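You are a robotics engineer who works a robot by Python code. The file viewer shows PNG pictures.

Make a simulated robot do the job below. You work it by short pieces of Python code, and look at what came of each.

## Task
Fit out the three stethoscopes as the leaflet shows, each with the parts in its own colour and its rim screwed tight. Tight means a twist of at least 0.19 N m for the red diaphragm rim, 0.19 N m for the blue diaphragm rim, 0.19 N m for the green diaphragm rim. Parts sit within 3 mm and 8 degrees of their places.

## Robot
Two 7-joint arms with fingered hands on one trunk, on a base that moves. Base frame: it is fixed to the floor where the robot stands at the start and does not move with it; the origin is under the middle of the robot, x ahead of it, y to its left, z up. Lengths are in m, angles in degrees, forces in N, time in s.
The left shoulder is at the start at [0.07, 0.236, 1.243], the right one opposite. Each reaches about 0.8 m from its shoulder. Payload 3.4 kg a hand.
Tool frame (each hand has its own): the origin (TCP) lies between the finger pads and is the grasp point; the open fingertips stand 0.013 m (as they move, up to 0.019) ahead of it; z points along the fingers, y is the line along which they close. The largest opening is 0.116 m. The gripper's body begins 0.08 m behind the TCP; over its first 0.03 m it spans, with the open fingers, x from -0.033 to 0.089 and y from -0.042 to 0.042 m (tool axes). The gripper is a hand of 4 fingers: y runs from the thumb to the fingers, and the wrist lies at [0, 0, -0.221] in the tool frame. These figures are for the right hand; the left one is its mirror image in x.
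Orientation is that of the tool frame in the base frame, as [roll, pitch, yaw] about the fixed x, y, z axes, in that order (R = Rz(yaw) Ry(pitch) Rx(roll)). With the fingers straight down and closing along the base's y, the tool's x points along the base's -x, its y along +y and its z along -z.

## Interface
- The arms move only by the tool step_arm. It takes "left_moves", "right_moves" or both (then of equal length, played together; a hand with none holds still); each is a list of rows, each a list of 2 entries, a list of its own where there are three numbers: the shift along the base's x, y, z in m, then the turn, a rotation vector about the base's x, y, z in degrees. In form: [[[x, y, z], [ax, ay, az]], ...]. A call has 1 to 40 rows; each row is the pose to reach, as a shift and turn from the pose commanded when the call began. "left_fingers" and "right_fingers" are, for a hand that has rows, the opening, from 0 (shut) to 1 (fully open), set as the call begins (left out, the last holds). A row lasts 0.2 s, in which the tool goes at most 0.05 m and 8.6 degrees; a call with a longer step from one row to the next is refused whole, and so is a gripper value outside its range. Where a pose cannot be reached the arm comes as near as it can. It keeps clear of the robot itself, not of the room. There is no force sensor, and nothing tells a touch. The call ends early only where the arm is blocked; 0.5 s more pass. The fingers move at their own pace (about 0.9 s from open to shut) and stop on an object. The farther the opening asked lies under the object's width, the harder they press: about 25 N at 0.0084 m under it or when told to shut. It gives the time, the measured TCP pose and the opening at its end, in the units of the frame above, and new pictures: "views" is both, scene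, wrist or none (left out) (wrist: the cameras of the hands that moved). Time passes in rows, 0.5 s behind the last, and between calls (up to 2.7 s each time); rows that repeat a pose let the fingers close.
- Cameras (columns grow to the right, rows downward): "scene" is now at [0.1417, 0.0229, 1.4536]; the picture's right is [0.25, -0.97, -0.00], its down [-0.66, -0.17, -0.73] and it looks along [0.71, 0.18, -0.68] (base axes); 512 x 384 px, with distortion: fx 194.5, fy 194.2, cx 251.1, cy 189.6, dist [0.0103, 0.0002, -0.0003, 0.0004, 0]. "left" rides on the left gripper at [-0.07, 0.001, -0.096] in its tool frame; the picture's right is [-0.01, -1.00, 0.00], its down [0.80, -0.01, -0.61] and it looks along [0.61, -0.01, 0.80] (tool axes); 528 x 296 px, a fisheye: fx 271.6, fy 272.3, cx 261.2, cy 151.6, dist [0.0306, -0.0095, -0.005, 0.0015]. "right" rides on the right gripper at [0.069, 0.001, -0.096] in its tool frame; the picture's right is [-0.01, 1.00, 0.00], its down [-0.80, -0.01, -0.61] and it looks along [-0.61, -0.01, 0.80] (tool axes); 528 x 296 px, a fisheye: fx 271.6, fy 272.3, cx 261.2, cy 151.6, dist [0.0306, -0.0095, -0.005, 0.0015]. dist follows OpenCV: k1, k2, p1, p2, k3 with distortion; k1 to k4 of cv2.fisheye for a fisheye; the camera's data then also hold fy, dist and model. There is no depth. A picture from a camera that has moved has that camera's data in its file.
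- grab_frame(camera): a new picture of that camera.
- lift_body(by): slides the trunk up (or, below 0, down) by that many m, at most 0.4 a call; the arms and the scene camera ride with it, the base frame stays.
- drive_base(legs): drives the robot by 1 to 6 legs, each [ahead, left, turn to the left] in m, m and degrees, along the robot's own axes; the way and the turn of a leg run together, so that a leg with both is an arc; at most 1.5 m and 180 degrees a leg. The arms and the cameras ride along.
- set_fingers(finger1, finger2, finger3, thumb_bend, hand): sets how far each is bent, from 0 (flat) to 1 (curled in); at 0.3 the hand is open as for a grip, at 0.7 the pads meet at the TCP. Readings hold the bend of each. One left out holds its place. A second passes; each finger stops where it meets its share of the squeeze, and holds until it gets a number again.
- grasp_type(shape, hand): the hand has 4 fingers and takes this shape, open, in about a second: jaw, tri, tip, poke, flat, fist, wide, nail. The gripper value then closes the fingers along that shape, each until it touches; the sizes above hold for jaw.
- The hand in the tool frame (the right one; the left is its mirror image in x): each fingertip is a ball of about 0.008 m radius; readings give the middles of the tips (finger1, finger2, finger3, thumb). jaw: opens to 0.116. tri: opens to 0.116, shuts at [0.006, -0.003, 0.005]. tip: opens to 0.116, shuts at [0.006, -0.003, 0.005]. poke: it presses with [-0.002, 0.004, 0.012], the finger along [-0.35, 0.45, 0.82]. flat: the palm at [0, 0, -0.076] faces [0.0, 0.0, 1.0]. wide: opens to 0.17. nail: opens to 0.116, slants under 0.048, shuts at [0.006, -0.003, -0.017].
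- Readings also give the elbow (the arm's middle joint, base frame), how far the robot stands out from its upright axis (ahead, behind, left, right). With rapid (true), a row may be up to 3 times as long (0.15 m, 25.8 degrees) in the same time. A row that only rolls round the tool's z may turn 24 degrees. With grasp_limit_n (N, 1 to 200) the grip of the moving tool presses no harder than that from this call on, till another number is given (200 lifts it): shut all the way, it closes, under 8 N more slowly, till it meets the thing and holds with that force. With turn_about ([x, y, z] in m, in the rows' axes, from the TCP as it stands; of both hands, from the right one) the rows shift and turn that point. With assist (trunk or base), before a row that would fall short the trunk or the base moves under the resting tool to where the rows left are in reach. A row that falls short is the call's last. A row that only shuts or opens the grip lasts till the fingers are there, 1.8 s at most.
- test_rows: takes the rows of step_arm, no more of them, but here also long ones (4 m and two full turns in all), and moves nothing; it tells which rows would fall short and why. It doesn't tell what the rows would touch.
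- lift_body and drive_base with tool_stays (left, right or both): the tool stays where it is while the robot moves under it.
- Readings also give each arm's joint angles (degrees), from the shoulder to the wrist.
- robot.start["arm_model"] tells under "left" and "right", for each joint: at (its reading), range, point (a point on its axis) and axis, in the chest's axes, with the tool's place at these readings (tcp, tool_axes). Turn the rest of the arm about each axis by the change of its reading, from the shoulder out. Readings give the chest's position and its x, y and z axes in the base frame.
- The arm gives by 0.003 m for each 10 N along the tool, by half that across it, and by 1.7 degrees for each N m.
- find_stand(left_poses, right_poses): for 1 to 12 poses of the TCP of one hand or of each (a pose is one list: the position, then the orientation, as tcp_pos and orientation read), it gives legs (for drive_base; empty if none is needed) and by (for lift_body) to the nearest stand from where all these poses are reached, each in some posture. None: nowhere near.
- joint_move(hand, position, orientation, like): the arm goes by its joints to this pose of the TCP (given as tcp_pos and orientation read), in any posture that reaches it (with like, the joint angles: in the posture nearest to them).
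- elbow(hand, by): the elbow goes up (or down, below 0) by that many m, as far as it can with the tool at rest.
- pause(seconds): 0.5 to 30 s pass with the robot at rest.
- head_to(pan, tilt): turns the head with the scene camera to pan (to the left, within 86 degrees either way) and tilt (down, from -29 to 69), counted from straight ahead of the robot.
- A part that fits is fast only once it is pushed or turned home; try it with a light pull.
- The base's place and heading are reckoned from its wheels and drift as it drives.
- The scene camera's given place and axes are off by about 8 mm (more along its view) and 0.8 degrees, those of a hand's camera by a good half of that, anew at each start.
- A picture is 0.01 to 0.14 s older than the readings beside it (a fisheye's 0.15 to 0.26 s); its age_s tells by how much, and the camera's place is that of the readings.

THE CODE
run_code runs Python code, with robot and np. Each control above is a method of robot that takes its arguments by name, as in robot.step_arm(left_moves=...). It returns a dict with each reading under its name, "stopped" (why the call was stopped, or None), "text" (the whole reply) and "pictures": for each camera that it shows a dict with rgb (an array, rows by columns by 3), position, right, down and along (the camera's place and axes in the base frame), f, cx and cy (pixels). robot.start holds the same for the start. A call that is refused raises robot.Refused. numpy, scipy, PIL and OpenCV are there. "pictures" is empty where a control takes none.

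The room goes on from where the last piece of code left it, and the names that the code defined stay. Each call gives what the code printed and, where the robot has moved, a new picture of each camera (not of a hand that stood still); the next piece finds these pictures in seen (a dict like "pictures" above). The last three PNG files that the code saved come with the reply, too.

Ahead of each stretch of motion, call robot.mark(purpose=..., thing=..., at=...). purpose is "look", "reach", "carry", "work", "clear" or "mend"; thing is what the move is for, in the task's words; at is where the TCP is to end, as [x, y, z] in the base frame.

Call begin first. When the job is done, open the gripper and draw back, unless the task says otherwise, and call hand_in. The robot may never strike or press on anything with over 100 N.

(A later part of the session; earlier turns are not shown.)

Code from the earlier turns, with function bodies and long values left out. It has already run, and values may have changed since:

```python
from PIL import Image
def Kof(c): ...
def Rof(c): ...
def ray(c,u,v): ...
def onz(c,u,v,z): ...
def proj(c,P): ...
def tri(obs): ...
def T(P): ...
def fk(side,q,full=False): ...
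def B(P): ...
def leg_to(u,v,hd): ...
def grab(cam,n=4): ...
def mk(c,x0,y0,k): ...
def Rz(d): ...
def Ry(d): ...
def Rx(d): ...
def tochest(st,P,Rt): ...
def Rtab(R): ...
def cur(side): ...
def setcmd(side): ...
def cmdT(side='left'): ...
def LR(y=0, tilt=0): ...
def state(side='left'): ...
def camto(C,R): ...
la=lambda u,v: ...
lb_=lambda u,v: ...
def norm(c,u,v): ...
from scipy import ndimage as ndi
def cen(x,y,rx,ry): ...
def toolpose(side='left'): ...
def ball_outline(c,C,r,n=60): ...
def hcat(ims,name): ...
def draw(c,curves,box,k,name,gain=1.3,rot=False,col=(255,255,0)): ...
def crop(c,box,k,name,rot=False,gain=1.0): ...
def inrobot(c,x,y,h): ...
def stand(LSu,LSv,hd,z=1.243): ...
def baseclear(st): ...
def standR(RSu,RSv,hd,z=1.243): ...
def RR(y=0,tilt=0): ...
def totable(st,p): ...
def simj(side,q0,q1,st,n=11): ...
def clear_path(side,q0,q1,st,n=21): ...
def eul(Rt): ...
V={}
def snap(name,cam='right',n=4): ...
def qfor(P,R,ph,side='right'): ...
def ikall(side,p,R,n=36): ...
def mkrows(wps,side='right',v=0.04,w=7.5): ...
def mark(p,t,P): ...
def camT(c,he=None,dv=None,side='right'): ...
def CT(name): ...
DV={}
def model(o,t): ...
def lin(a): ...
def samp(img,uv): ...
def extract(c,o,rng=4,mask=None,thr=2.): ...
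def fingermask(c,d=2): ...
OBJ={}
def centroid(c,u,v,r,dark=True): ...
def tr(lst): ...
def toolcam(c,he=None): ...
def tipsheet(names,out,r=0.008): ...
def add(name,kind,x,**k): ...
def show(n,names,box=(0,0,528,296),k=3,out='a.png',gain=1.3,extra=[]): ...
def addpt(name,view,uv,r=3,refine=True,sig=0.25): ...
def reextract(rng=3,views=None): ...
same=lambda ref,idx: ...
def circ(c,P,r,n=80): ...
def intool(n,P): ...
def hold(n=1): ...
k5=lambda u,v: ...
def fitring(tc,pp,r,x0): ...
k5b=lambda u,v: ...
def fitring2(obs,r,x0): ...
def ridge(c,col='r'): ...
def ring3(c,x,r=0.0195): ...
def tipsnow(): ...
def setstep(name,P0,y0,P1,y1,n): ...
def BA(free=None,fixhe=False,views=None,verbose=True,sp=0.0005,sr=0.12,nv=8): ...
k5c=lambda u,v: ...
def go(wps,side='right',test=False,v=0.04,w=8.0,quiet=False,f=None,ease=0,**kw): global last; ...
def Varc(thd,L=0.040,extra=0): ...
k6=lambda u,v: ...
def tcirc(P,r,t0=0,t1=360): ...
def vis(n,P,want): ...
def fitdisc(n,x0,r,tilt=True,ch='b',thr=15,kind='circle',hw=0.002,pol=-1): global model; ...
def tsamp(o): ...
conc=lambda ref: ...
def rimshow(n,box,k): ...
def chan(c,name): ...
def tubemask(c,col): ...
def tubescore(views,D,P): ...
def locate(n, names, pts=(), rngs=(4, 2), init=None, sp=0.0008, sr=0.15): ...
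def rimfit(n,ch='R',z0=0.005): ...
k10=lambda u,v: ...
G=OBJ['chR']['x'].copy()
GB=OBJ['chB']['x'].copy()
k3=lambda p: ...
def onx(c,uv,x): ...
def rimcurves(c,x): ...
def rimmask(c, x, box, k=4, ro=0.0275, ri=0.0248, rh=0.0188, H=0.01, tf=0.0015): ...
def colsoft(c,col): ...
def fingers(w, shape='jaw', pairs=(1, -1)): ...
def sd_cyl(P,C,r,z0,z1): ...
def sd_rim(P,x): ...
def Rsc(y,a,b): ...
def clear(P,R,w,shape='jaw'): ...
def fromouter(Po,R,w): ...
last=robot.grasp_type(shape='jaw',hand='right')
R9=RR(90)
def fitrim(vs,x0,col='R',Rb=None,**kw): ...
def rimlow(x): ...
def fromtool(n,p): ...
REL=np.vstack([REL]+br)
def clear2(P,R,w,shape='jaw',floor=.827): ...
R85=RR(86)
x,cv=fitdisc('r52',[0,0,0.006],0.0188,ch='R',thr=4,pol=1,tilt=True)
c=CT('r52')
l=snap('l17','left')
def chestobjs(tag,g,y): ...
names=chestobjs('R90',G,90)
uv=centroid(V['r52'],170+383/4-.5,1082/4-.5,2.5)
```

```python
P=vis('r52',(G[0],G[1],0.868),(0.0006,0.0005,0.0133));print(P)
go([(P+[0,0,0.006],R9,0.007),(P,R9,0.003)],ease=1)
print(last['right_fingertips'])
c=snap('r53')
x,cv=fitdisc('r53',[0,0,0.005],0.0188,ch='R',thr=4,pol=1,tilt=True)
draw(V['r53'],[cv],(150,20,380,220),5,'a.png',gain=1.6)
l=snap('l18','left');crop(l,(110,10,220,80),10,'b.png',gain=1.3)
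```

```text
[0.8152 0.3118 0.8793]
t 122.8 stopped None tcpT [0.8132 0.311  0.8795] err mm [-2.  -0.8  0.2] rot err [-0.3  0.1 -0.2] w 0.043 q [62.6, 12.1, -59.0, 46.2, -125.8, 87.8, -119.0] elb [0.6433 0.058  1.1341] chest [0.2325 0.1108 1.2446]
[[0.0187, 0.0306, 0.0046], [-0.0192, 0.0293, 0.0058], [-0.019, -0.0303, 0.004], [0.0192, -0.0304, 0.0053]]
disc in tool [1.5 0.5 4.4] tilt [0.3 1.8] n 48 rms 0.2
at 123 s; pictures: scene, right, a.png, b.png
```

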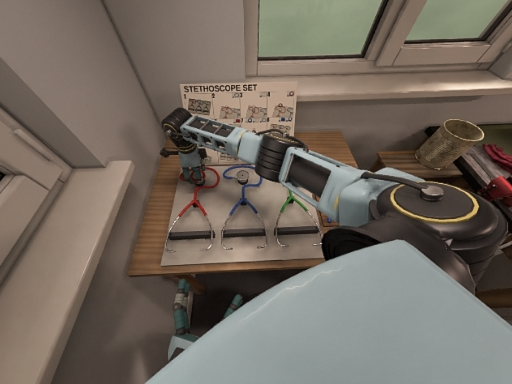

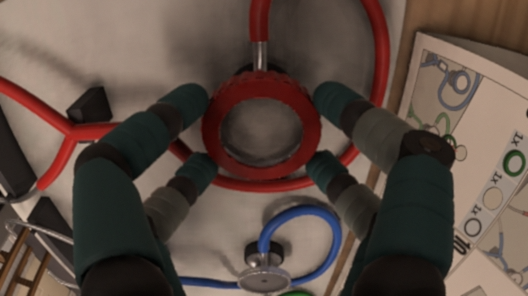

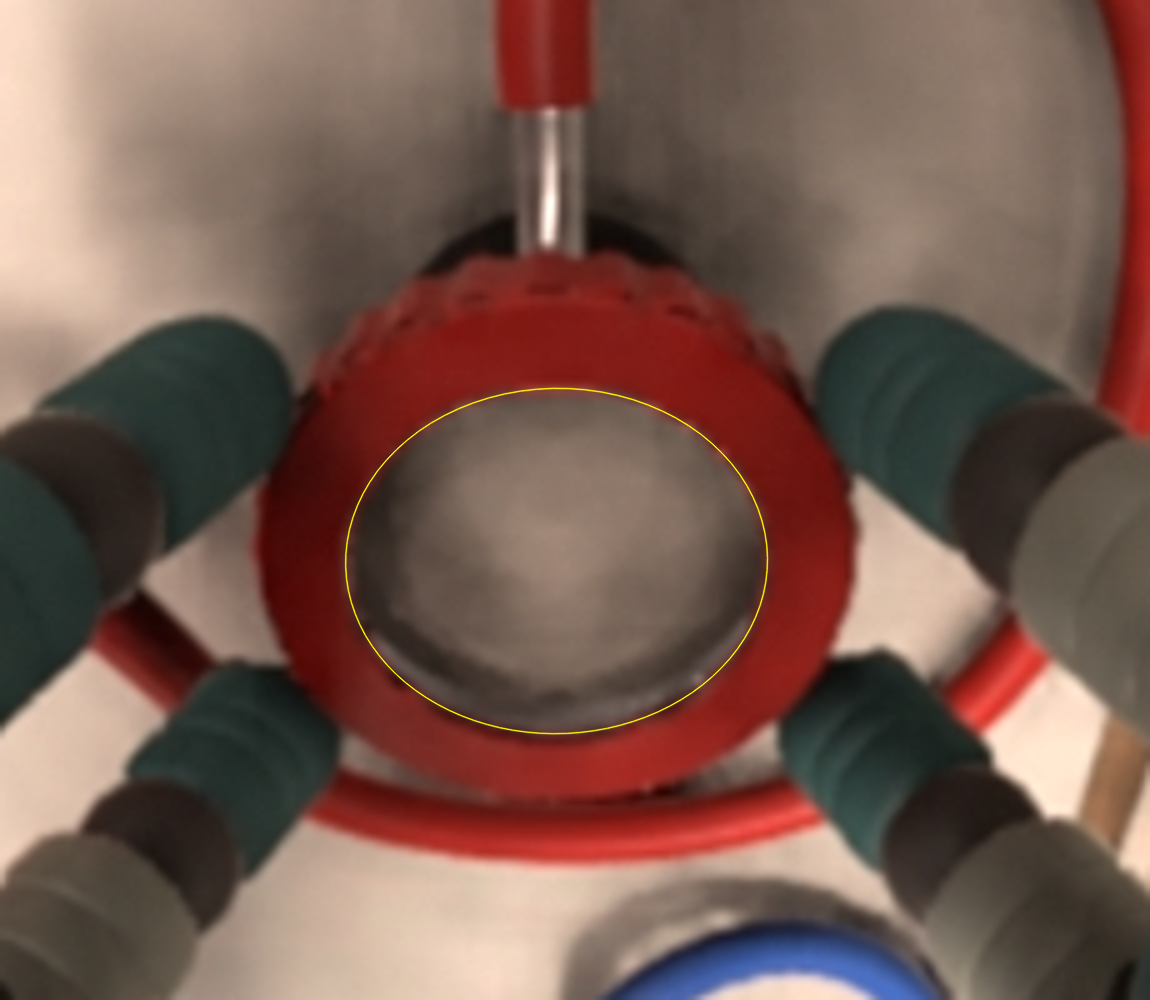

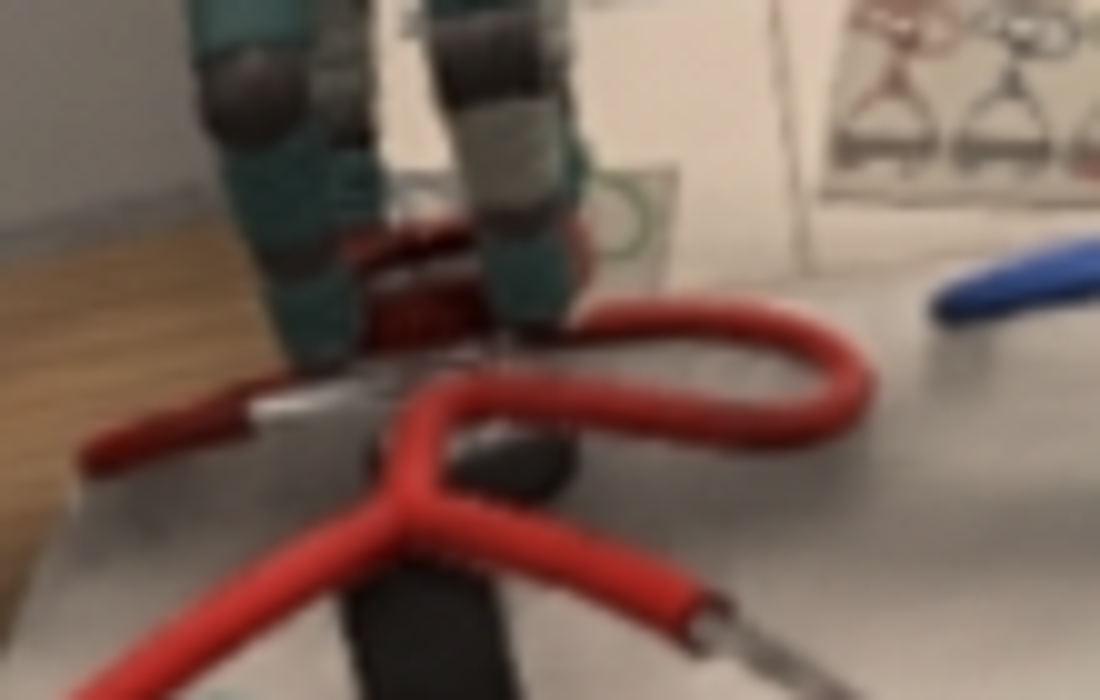

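```python
uv=centroid(V['r53'],*proj(CT('r53'),GB)[0]+[0,-1.5],2.5);print(uv,proj(CT('r53'),GB))
locate('r53',['R90basea','R90baseb'],pts=[('chB',np.array(uv))],rngs=(4,2,1.5),sp=0.0015,sr=0.2,init=DV['r52'])
print(intool('r53',(G[0],G[1],0.868)))
P=cmdT('right')[0]+[0,0,-0.0045]
go([(P,R9,0.0025)],ease=1)
print(last['right_fingertips'])
c=snap('r54')
x,cv=fitdisc('r54',[0,0,0.004],0.0188,ch='R',thr=4,pol=1,tilt=True)
uv=centroid(V['r54'],*proj(CT('r54'),GB)[0]+[0,-1.5],2.5)
locate('r54',['R90basea','R90baseb'],pts=[('chB',np.array(uv))],rngs=(4,2,1.5),sp=0.0015,sr=0.2,init=DV['r53'])
print(intool('r54',(G[0],G[1],0.868)))
draw(V['r54'],[cv],(150,20,380,220),5,'a.png',gain=1.6)
l=snap('l19','left');crop(l,(110,10,220,80),10,'b.png',gain=1.3)
```

```text
(np.float64(264.0177095631641), np.float64(280.53837072018894)) [[265.3377 282.3608]]
r53 dv [ 0.7 -0.7  1. ] [-0.11 -0.01  0.11] {'R90basea': 24, 'R90baseb': 24}
[-0.0003  0.0004  0.0138]
t 123.6 stopped None tcpT [0.8141 0.3125 0.8758] err mm [-1.1  0.8  1. ] rot err [-0.3  0.1 -0.2] w 0.0433 q [62.6, 11.6, -59.2, 45.0, -125.8, 87.1, -119.5] elb [0.6457 0.0598 1.1285] chest [0.232  0.1107 1.2446]
[[0.0187, 0.0306, 0.0046], [-0.0192, 0.0293, 0.0058], [-0.019, -0.0303, 0.004], [0.0192, -0.0304, 0.0053]]
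disc in tool [1.5 0.3 4. ] tilt [0.1 0.8] n 48 rms 0.13
r54 dv [ 0.7 -0.5  0.6] [-0.07 -0.03  0.03] {'R90basea': 24, 'R90baseb': 24}
[0.0001 0.0002 0.0092]
at 124 s; pictures: scene, right, a.png, b.png
```

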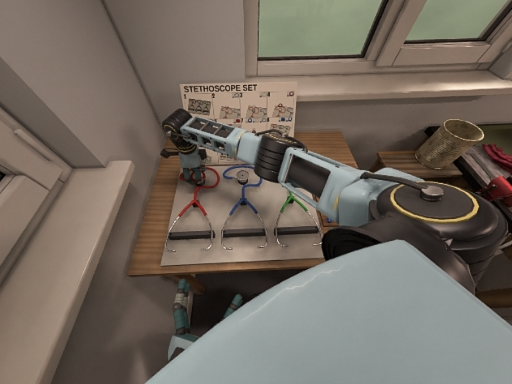

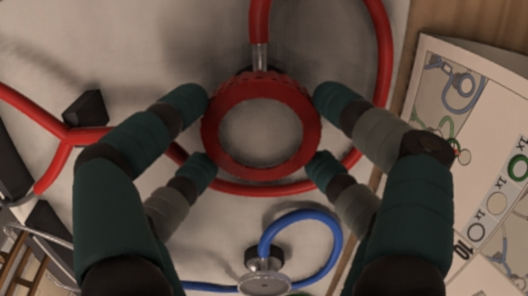

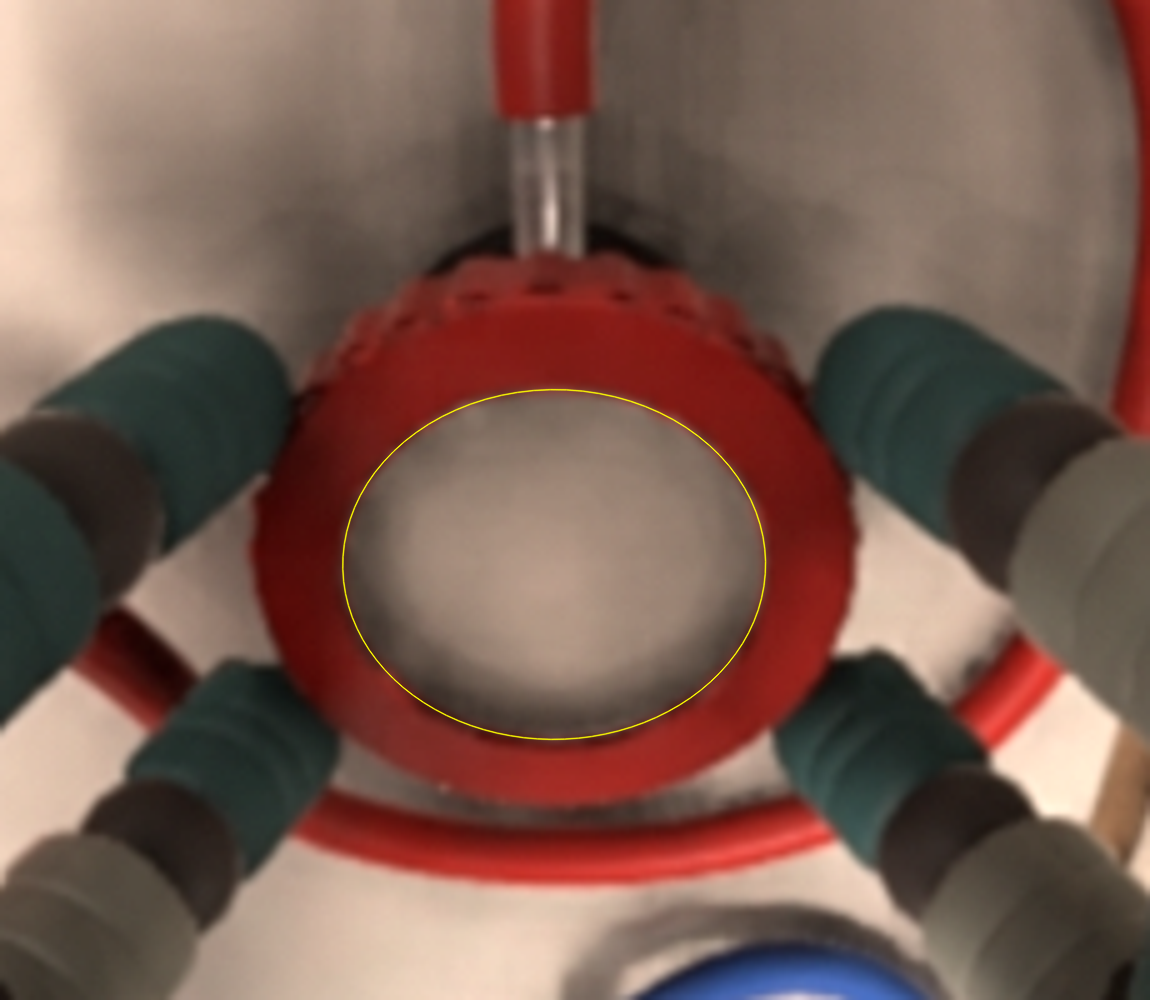

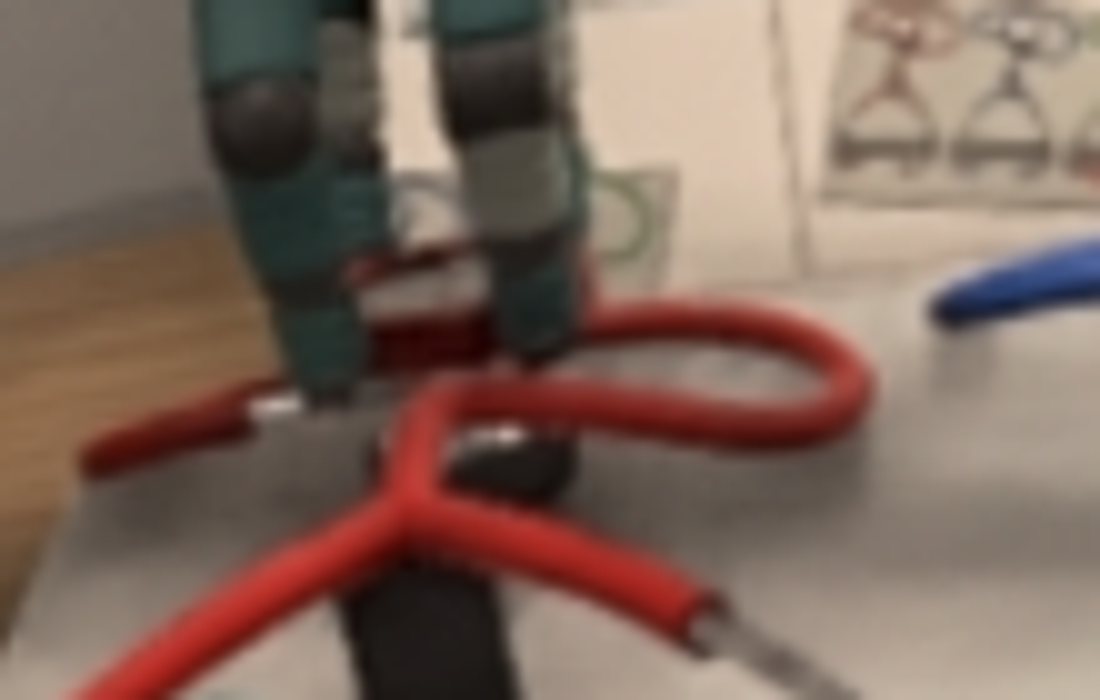

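```python
views=['r39','r44','r45','r46','r47','r48','r49','r50','r52','r53','r54']+[n for n in V if n[0]=='r' and n[1:].isdigit() and 20<int(n[1:])<39]
D={n:tubemask(V[n],'R') for n in views}
# views in which the bend is near the camera
good=[n for n in views if np.linalg.norm(CT(n)['position']-[0.765,0.30,0.865])<0.2]
print(good)
out=[]
for az in (180,184,188,192,196,200,206,212,220,230):
    rr,zz=np.meshgrid(np.arange(0.044,0.07,0.0005),np.arange(0.848,0.876,0.0005));P=np.stack([G[0]+rr.ravel()*np.cos(np.radians(az)),G[1]+rr.ravel()*np.sin(np.radians(az)),zz.ravel()],1)
    sc=tubescore(good,D,P);i=sc.argmax();print(az,round(rr.ravel()[i],4),round(zz.ravel()[i],4),round(sc[i],1));out.append(P[i])
for az in (184,192,200,212):
    a_=np.degrees(np.arctan2(REL[:150,1],REL[:150,0]))%360;i=np.abs(a_-az).argmin();print('model',az,np.hypot(*REL[i,:2]).round(4),REL[i,2].round(4))
print(last['text'])
```

```text
['r39', 'r44', 'r45', 'r46', 'r47', 'r48', 'r49', 'r50', 'r52', 'r53', 'r54', 'r21', 'r30', 'r31', 'r32', 'r33', 'r38']
180 0.07 0.868 6.6
184 0.0615 0.86 6.4
188 0.0675 0.8485 6.6
192 0.052 0.861 5.9
196 0.0475 0.864 6.7
200 0.0495 0.8605 7.7
206 0.051 0.8575 6.0
212 0.0515 0.8565 4.1
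220 0.054 0.853 4.9
230 0.059 0.848 6.3
model 184 0.0533 0.8664
model 192 0.0502 0.864
model 200 0.0504 0.8623
model 212 0.0532 0.8598
time_s: 123.6
left_tcp_pos: [0.3403, 0.3221, 0.9374]
left_orientation: [179.2, 85.2, 177.1]
left_gripper_width: 0.116
left_shape: jaw
left_bend: [0.3, 0.3, 0.3, 0.3]
left_fingertips: [[-0.0191, 0.0656, 0.0046], [0.0192, 0.066, 0.004], [0.0191, -0.0658, 0.0049], [-0.019, -0.0658, 0.0051]]
left_joint angles: [-63.4, 18.6, -22.1, 130.4, -60.0, 25.8, 132.3]
left_elbow: [-0.1397, 0.2624, 1.1016]
right_tcp_pos: [0.7099, 0.5064, 0.8758]
right_orientation: [-179.9, 0.3, 104.3]
right_gripper_width: 0.0433
right_shape: jaw
right_bend: [0.55, 0.56, 0.55, 0.55]
right_fingertips: [[0.0187, 0.0306, 0.0046], [-0.0192, 0.0293, 0.0058], [-0.019, -0.0303, 0.004], [0.0192, -0.0304, 0.0053]]
right_joint angles: [62.6, 11.6, -59.2, 45.0, -125.8, 87.1, -119.5]
right_elbow: [0.6101, 0.2196, 1.1285]
right joints allow a turn about the tool's z of: [300.0, -50.0]
trunk travel left (down, up): [-0.75, 0.19]
robot x, y, heading: [0.1927, 0.1608, 47.9]
stands out: [0.668, 0.263, 0.379, 0.343]
chest position: [0.1969, 0.1653, 1.2446]
chest axes: [[0.6717, 0.7408, -0.0011], [-0.7408, 0.6717, -0.0002], [0.0006, 0.0009, 1.0]]
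head pan, tilt: [-35.9, 55.1]
at 124 s; pictures: none, as the robot has not moved
```

```python
print(tr([('r39',k3((918,148))),('r52',(170+366/4-.5,134/4-.5)),('r54',(150+545/5-.5,20+112/5-.5))]))
mark('work','red diaphragm rim',(G[0],G[1],0.873))
P=cmdT('right')[0]+[0,0,-0.003]
go([(P,R9,0.0015)],quiet=True)
go(hold(1)+[(P,RR(90-49),0.04,12.5)],f=0.030/0.116,grasp_limit_n=8,ease=1)
print(last['right_fingertips'])
c=snap('r55')
x,cv=fitdisc('r55',[0,0,0.002],0.0188,ch='R',thr=4,pol=1,tilt=True)
draw(V['r55'],[cv],(150,20,380,220),5,'a.png',gain=1.6)
l=snap('l20','left');crop(l,(110,10,220,80),10,'b.png',gain=1.3)
```

```text
(array([0.8143, 0.3503, 0.8528]), [[-0.1, 0.3], [-0.2, 0.1], [-0.0, -0.5]])
t 125.8 stopped None tcpT [0.8128 0.3121 0.8724] err mm [-2.3  0.4  0.6] rot err [-0.19  0.37 -0.2 ] w 0.042 q [60.5, 10.0, -53.3, 44.3, -131.4, 88.4, -72.2] elb [0.6357 0.0654 1.1236] chest [0.2296 0.1088 1.2428]
[[0.019, 0.0279, 0.0032], [-0.0192, 0.0265, 0.0038], [-0.0189, -0.0273, 0.0046], [0.0185, -0.0295, 0.0037]]
disc in tool [ 1.5  0.  -0.1] tilt [-0.3  0.7] n 47 rms 0.13
at 126 s; pictures: scene, right, a.png, b.png
```

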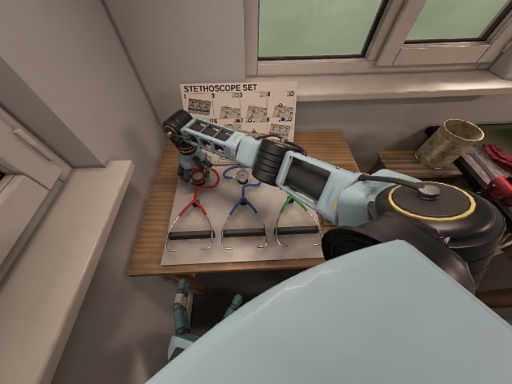

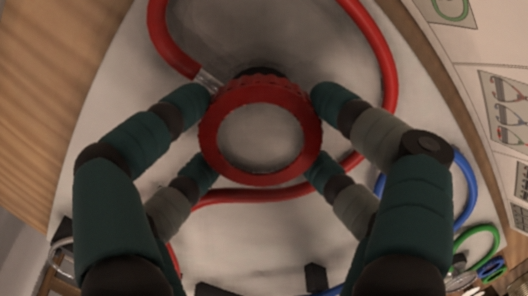

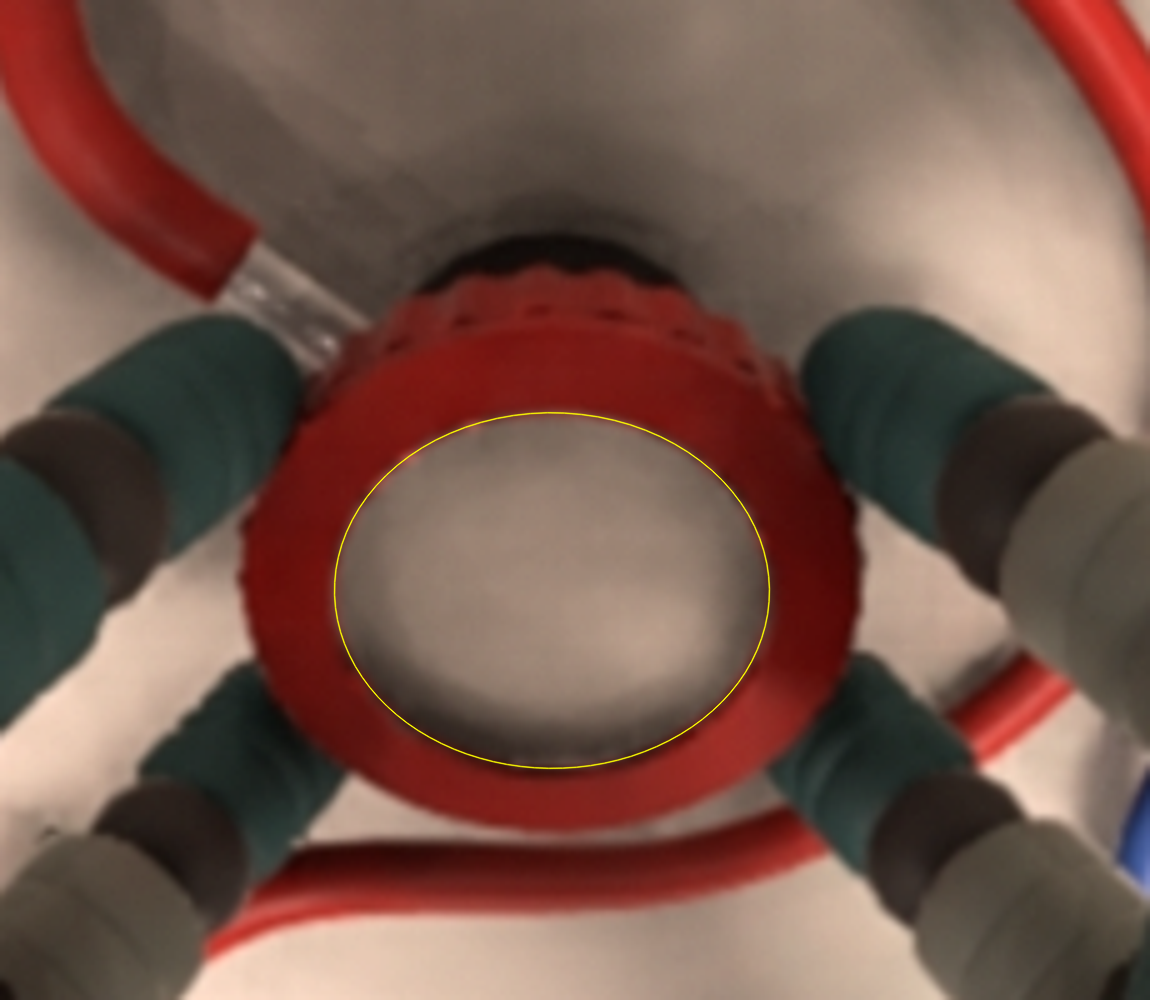

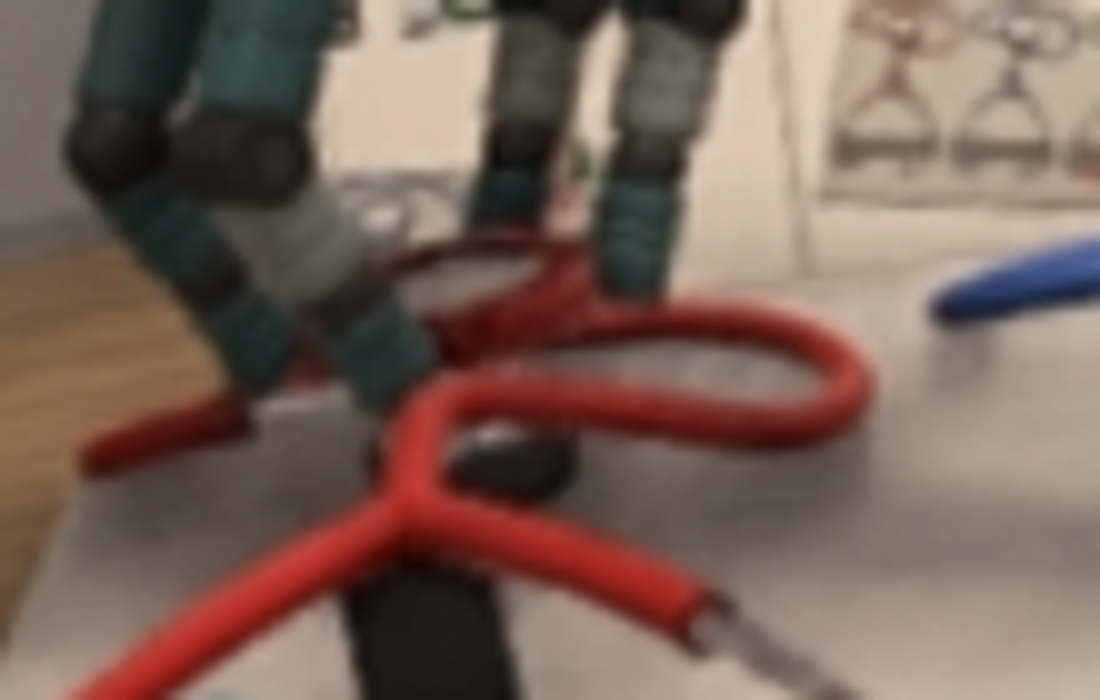

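```python
def knurl(n,x=None,ch='R',N=24):
    c=V[n];tc=toolcam(c)
    if x is None: x,_=fitdisc(n,[0.001,0,0.002],0.0188,ch=ch,thr=4,pol=1,tilt=False)
    t=np.radians(np.linspace(-37.5,37.5,150,endpoint=False));img=c['rgbf'].sum(2);z=0
    for r,dz in ((0.0268,0.0022),(0.0268,0.0085)):
        uv=proj(tc,np.stack([x[0]+r*np.cos(t),x[1]+r*np.sin(t),x[2]+dz+0*t],1));p=samp(img,uv);p=p-np.polyval(np.polyfit(t,p,2),t)
        f=(p*np.exp(-1j*N*t)).mean();print('  phase',round(np.degrees(np.angle(f))/N,1),'amp',round(abs(f),1),end='')
    print();return x
for n in ('r52','r54','r55'): knurl(n)
P=cmdT('right')[0]
go([(P,RR(41-80),0.04,20),(P,RR(41-160),0.04,20)],ease=1)
print(last['right_fingertips'])
c=snap('r56');x=knurl('r56')
crop(V['r56'],(150,20,380,220),5,'a.png',gain=1.6)
l=snap('l21','left');crop(l,(110,10,220,80),10,'b.png',gain=1.3)
```

```text
disc in tool [0.9 0.5 5.5] tilt [0. 0.] n 48 rms 0.21
  phase 4.1 amp 1.5  phase 3.6 amp 6.4
disc in tool [1.2 0.3 4.4] tilt [-0.  0.] n 48 rms 0.2
  phase 5.2 amp 2.6  phase 0.6 amp 3.2
disc in tool [1.2 0.  0.3] tilt [-0.  0.] n 47 rms 0.11
  phase 1.2 amp 1.0  phase 0.9 amp 3.5
t 128.0 stopped None tcpT [0.8127 0.3126 0.8712] err mm [-2.4  0.8 -0.6] rot err [ 0.18  0.13 -0.3 ] w 0.0418 q [57.0, 7.7, -43.3, 45.3, -140.9, 90.8, 85.4] elb [0.6303 0.0666 1.1114] chest [0.2322 0.1112 1.2434]
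[[0.019, 0.0279, 0.0032], [-0.0191, 0.0278, 0.0054], [-0.0189, -0.0273, 0.0046], [0.0194, -0.0277, 0.0044]]
disc in tool [0.8 0.8 0.8] tilt [0. 0.] n 48 rms 0.15
  phase -4.8 amp 3.3  phase 1.1 amp 4.6
at 128 s; pictures: scene, right, a.png, b.png
```

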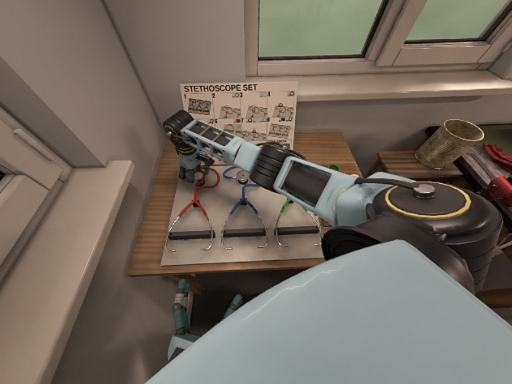

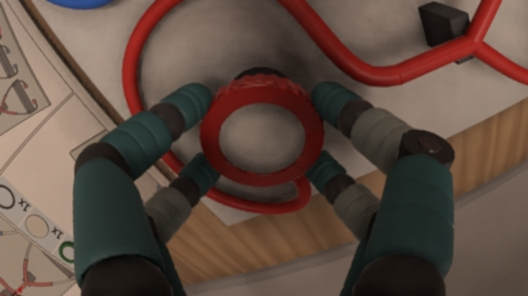

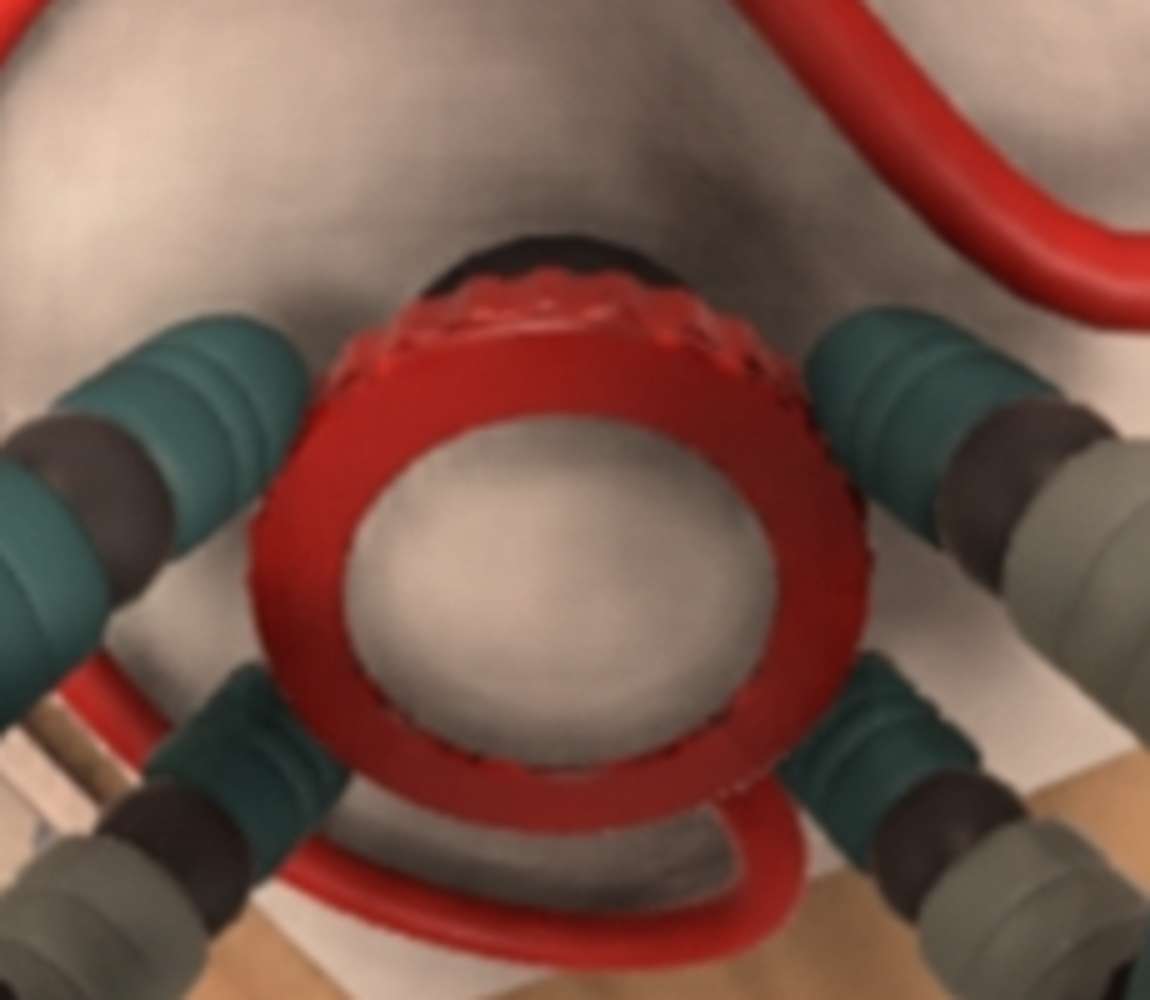

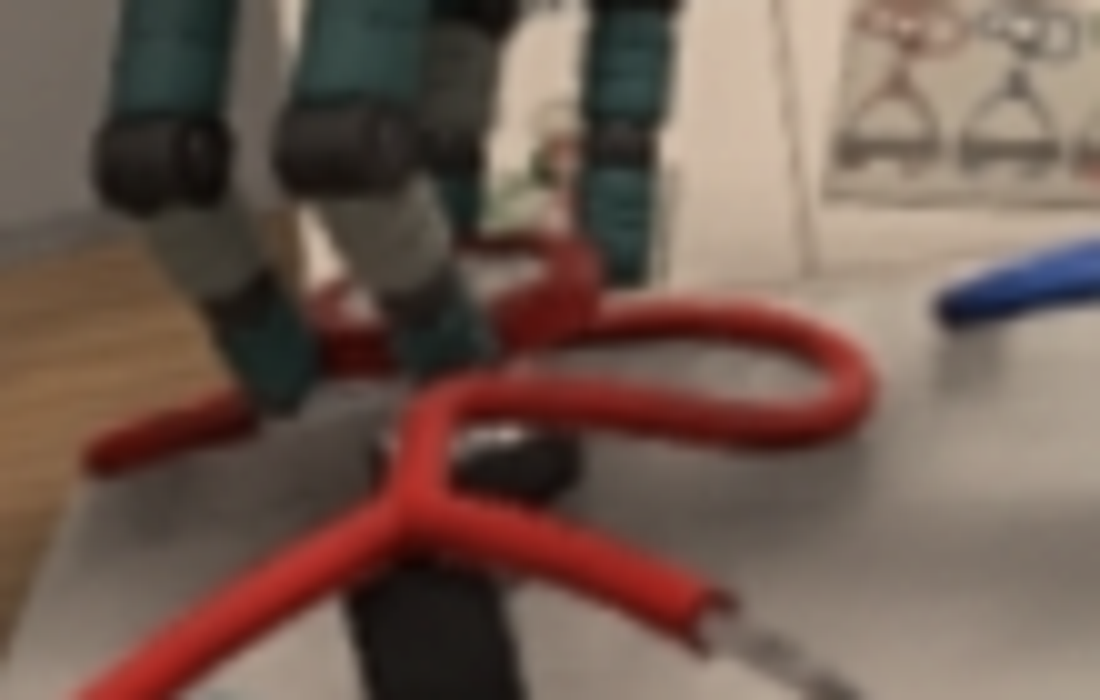

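```python
def knurl(n,x=None,col='R',N=24):
    c=V[n];tc=toolcam(c)
    if x is None: x,_=fitdisc(n,[0.001,0,0.002],0.0188,ch=col,thr=4,pol=1,tilt=False)
    t=np.radians(np.linspace(-30,30,120,endpoint=False));img=colsoft(c,col);p=0
    for r in np.arange(0.0245,0.0305,0.00025):
        p=p+samp(img,proj(tc,np.stack([x[0]+r*np.cos(t),x[1]+r*np.sin(t),x[2]+0.010+0*t],1)))*.25
    p=p-np.polyval(np.polyfit(t,p,2),t);f=(p*np.exp(1j*N*t)).mean()*2
    print('  tooth at',round(np.degrees(np.angle(f))/N,1),'deg, amp mm',round(abs(f),2));return x
for n in ('r52','r54','r55','r56'): knurl(n)
P=cmdT('right')[0]
go([(P,RR(-119-83),0.04,21)],ease=1)
print(last['right_fingertips'],last["right joints allow a turn about the tool's z of"])
c=snap('r57');x=knurl('r57')
crop(V['r57'],(150,20,380,220),5,'a.png',gain=1.6)
l=snap('l22','left');crop(l,(110,10,220,80),10,'b.png',gain=1.3)
```

```text
disc in tool [0.9 0.5 5.5] tilt [0. 0.] n 48 rms 0.21
  tooth at 2.9 deg, amp mm 0.21
disc in tool [1.2 0.3 4.4] tilt [-0.  0.] n 48 rms 0.2
  tooth at -5.7 deg, amp mm 0.07
disc in tool [1.2 0.  0.3] tilt [-0.  0.] n 47 rms 0.11
  tooth at -3.6 deg, amp mm 0.02
disc in tool [0.8 0.8 0.8] tilt [0. 0.] n 48 rms 0.15
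  tooth at -4.2 deg, amp mm 0.03
t 129.4 stopped None tcpT [0.8131 0.312  0.8711] err mm [-2.1  0.2 -0.7] rot err [ 0.13  0.06 -0.  ] w 0.0418 q [56.3, 6.5, -40.4, 44.6, -143.9, 91.2, 167.1] elb [0.6264 0.0692 1.1107] chest [0.2306 0.1112 1.245 ]
[[0.0185, 0.0288, 0.0047], [-0.0191, 0.0278, 0.0054], [-0.0189, -0.0273, 0.0046], [0.0194, -0.0277, 0.0044]] [10.0, -340.0]
disc in tool [1.3 0.7 0.9] tilt [0. 0.] n 48 rms 0.14
  tooth at 4.5 deg, amp mm 0.03
at 129 s; pictures: scene, right, a.png, b.png
```

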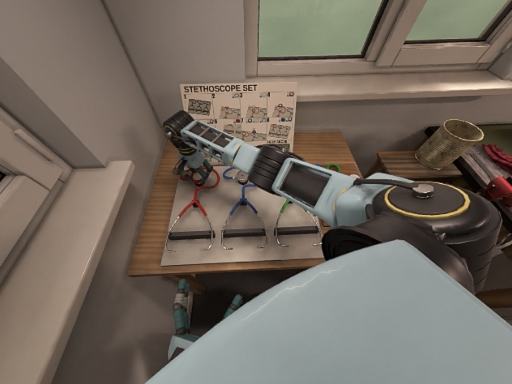

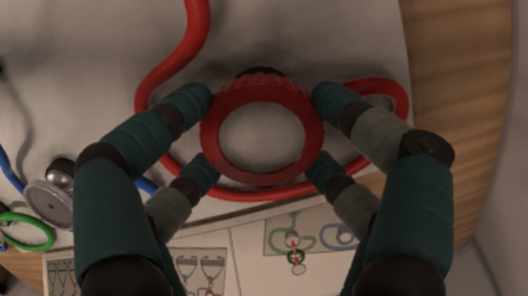

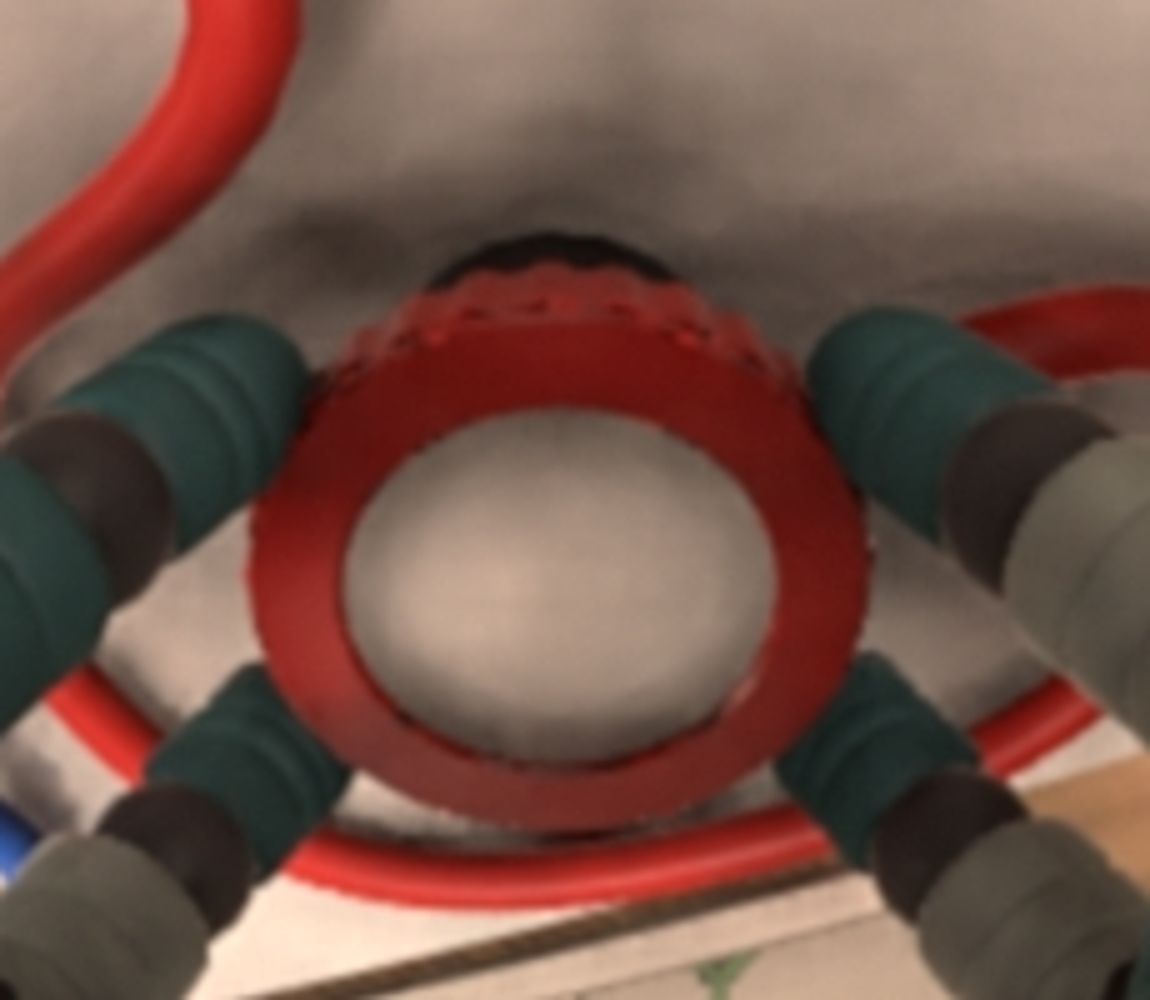

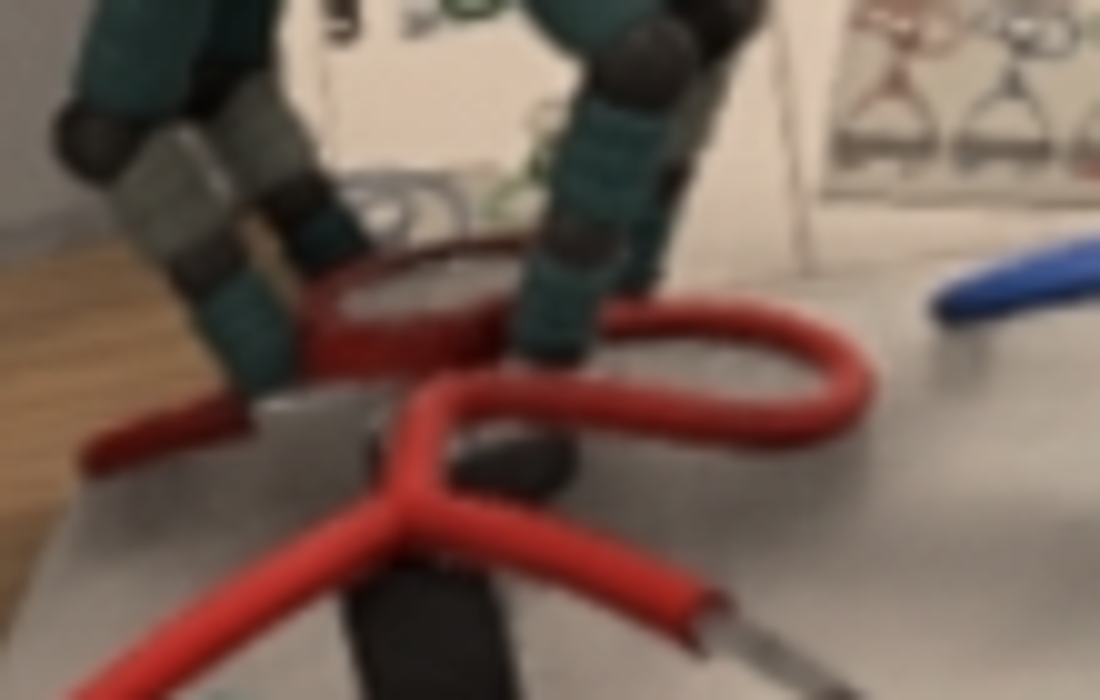

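```python
def unwrap(n,x):
    c=V[n];tc=toolcam(c);t=np.radians(np.linspace(-45,45,900));zs=np.linspace(0.014,-0.003,130)
    out=np.zeros((len(zs),len(t),3))
    for i,z in enumerate(zs):
        uv=proj(tc,np.stack([x[0]+0.0272*np.cos(t),x[1]+0.0272*np.sin(t),x[2]+z+0*t],1))
        for k in range(3): out[i,:,k]=ndi.map_coordinates(c['rgbf'][...,k],[uv[:,1],uv[:,0]],order=3)
    return out
def knurl(n,col='R',N=30,x=None,show=False):
    if x is None: x,_=fitdisc(n,[0.001,0,0.002],0.0188,ch=col,thr=4,pol=1,tilt=False)
    U=unwrap(n,x);t=np.radians(np.linspace(-45,45,900));sel=np.abs(t)<np.radians(24)
    a=U+1;m={'R':a[...,0]-1.3*a[...,1],'B':a[...,2]-a[...,0],'G':a[...,1]-a[...,0]}[col]
    p=m[:60].mean(0)[sel];p=p-np.polyval(np.polyfit(t[sel],p,2),t[sel])
    if show: print([(N_,round(abs((p*np.exp(1j*N_*t[sel])).mean()),2)) for N_ in range(22,38,2)])
    f=(p*np.exp(1j*N*t[sel])).mean()*2;print('  tooth at',round(np.degrees(np.angle(f))/N,1),'amp',round(abs(f),1))
    return x,U
Us=[knurl(n,show=True)[1] for n in ('r52','r54','r55','r56','r57')]
im=np.clip(np.vstack(Us)*2,0,255).astype(np.uint8);im[:,450]=255;Image.fromarray(im).resize((1800,1300)).save('a.png')
```

```text
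disc in tool [0.9 0.5 5.5] tilt [0. 0.] n 48 rms 0.21
[(22, np.float64(1.09)), (24, np.float64(1.19)), (26, np.float64(1.46)), (28, np.float64(1.75)), (30, np.float64(1.87)), (32, np.float64(1.71)), (34, np.float64(1.3)), (36, np.float64(0.76))]
  tooth at -0.7 amp 3.7
disc in tool [1.2 0.3 4.4] tilt [-0.  0.] n 48 rms 0.2
[(22, np.float64(0.42)), (24, np.float64(0.43)), (26, np.float64(1.09)), (28, np.float64(1.53)), (30, np.float64(1.62)), (32, np.float64(1.35)), (34, np.float64(0.87)), (36, np.float64(0.39))]
  tooth at -1.1 amp 3.2
disc in tool [1.2 0.  0.3] tilt [-0.  0.] n 47 rms 0.11
[(22, np.float64(0.38)), (24, np.float64(0.23)), (26, np.float64(0.91)), (28, np.float64(1.56)), (30, np.float64(1.92)), (32, np.float64(1.84)), (34, np.float64(1.34)), (36, np.float64(0.64))]
  tooth at -0.8 amp 3.8
disc in tool [0.8 0.8 0.8] tilt [0. 0.] n 48 rms 0.15
[(22, np.float64(0.63)), (24, np.float64(0.21)), (26, np.float64(1.33)), (28, np.float64(2.36)), (30, np.float64(2.94)), (32, np.float64(2.84)), (34, np.float64(2.14)), (36, np.float64(1.13))]
  tooth at -1.0 amp 5.9
disc in tool [1.3 0.7 0.9] tilt [0. 0.] n 48 rms 0.14
[(22, np.float64(0.6)), (24, np.float64(0.24)), (26, np.float64(0.86)), (28, np.float64(1.52)), (30, np.float64(1.86)), (32, np.float64(1.75)), (34, np.float64(1.25)), (36, np.float64(0.57))]
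  tooth at -1.2 amp 3.7
at 129 s; pictures: a.png
```

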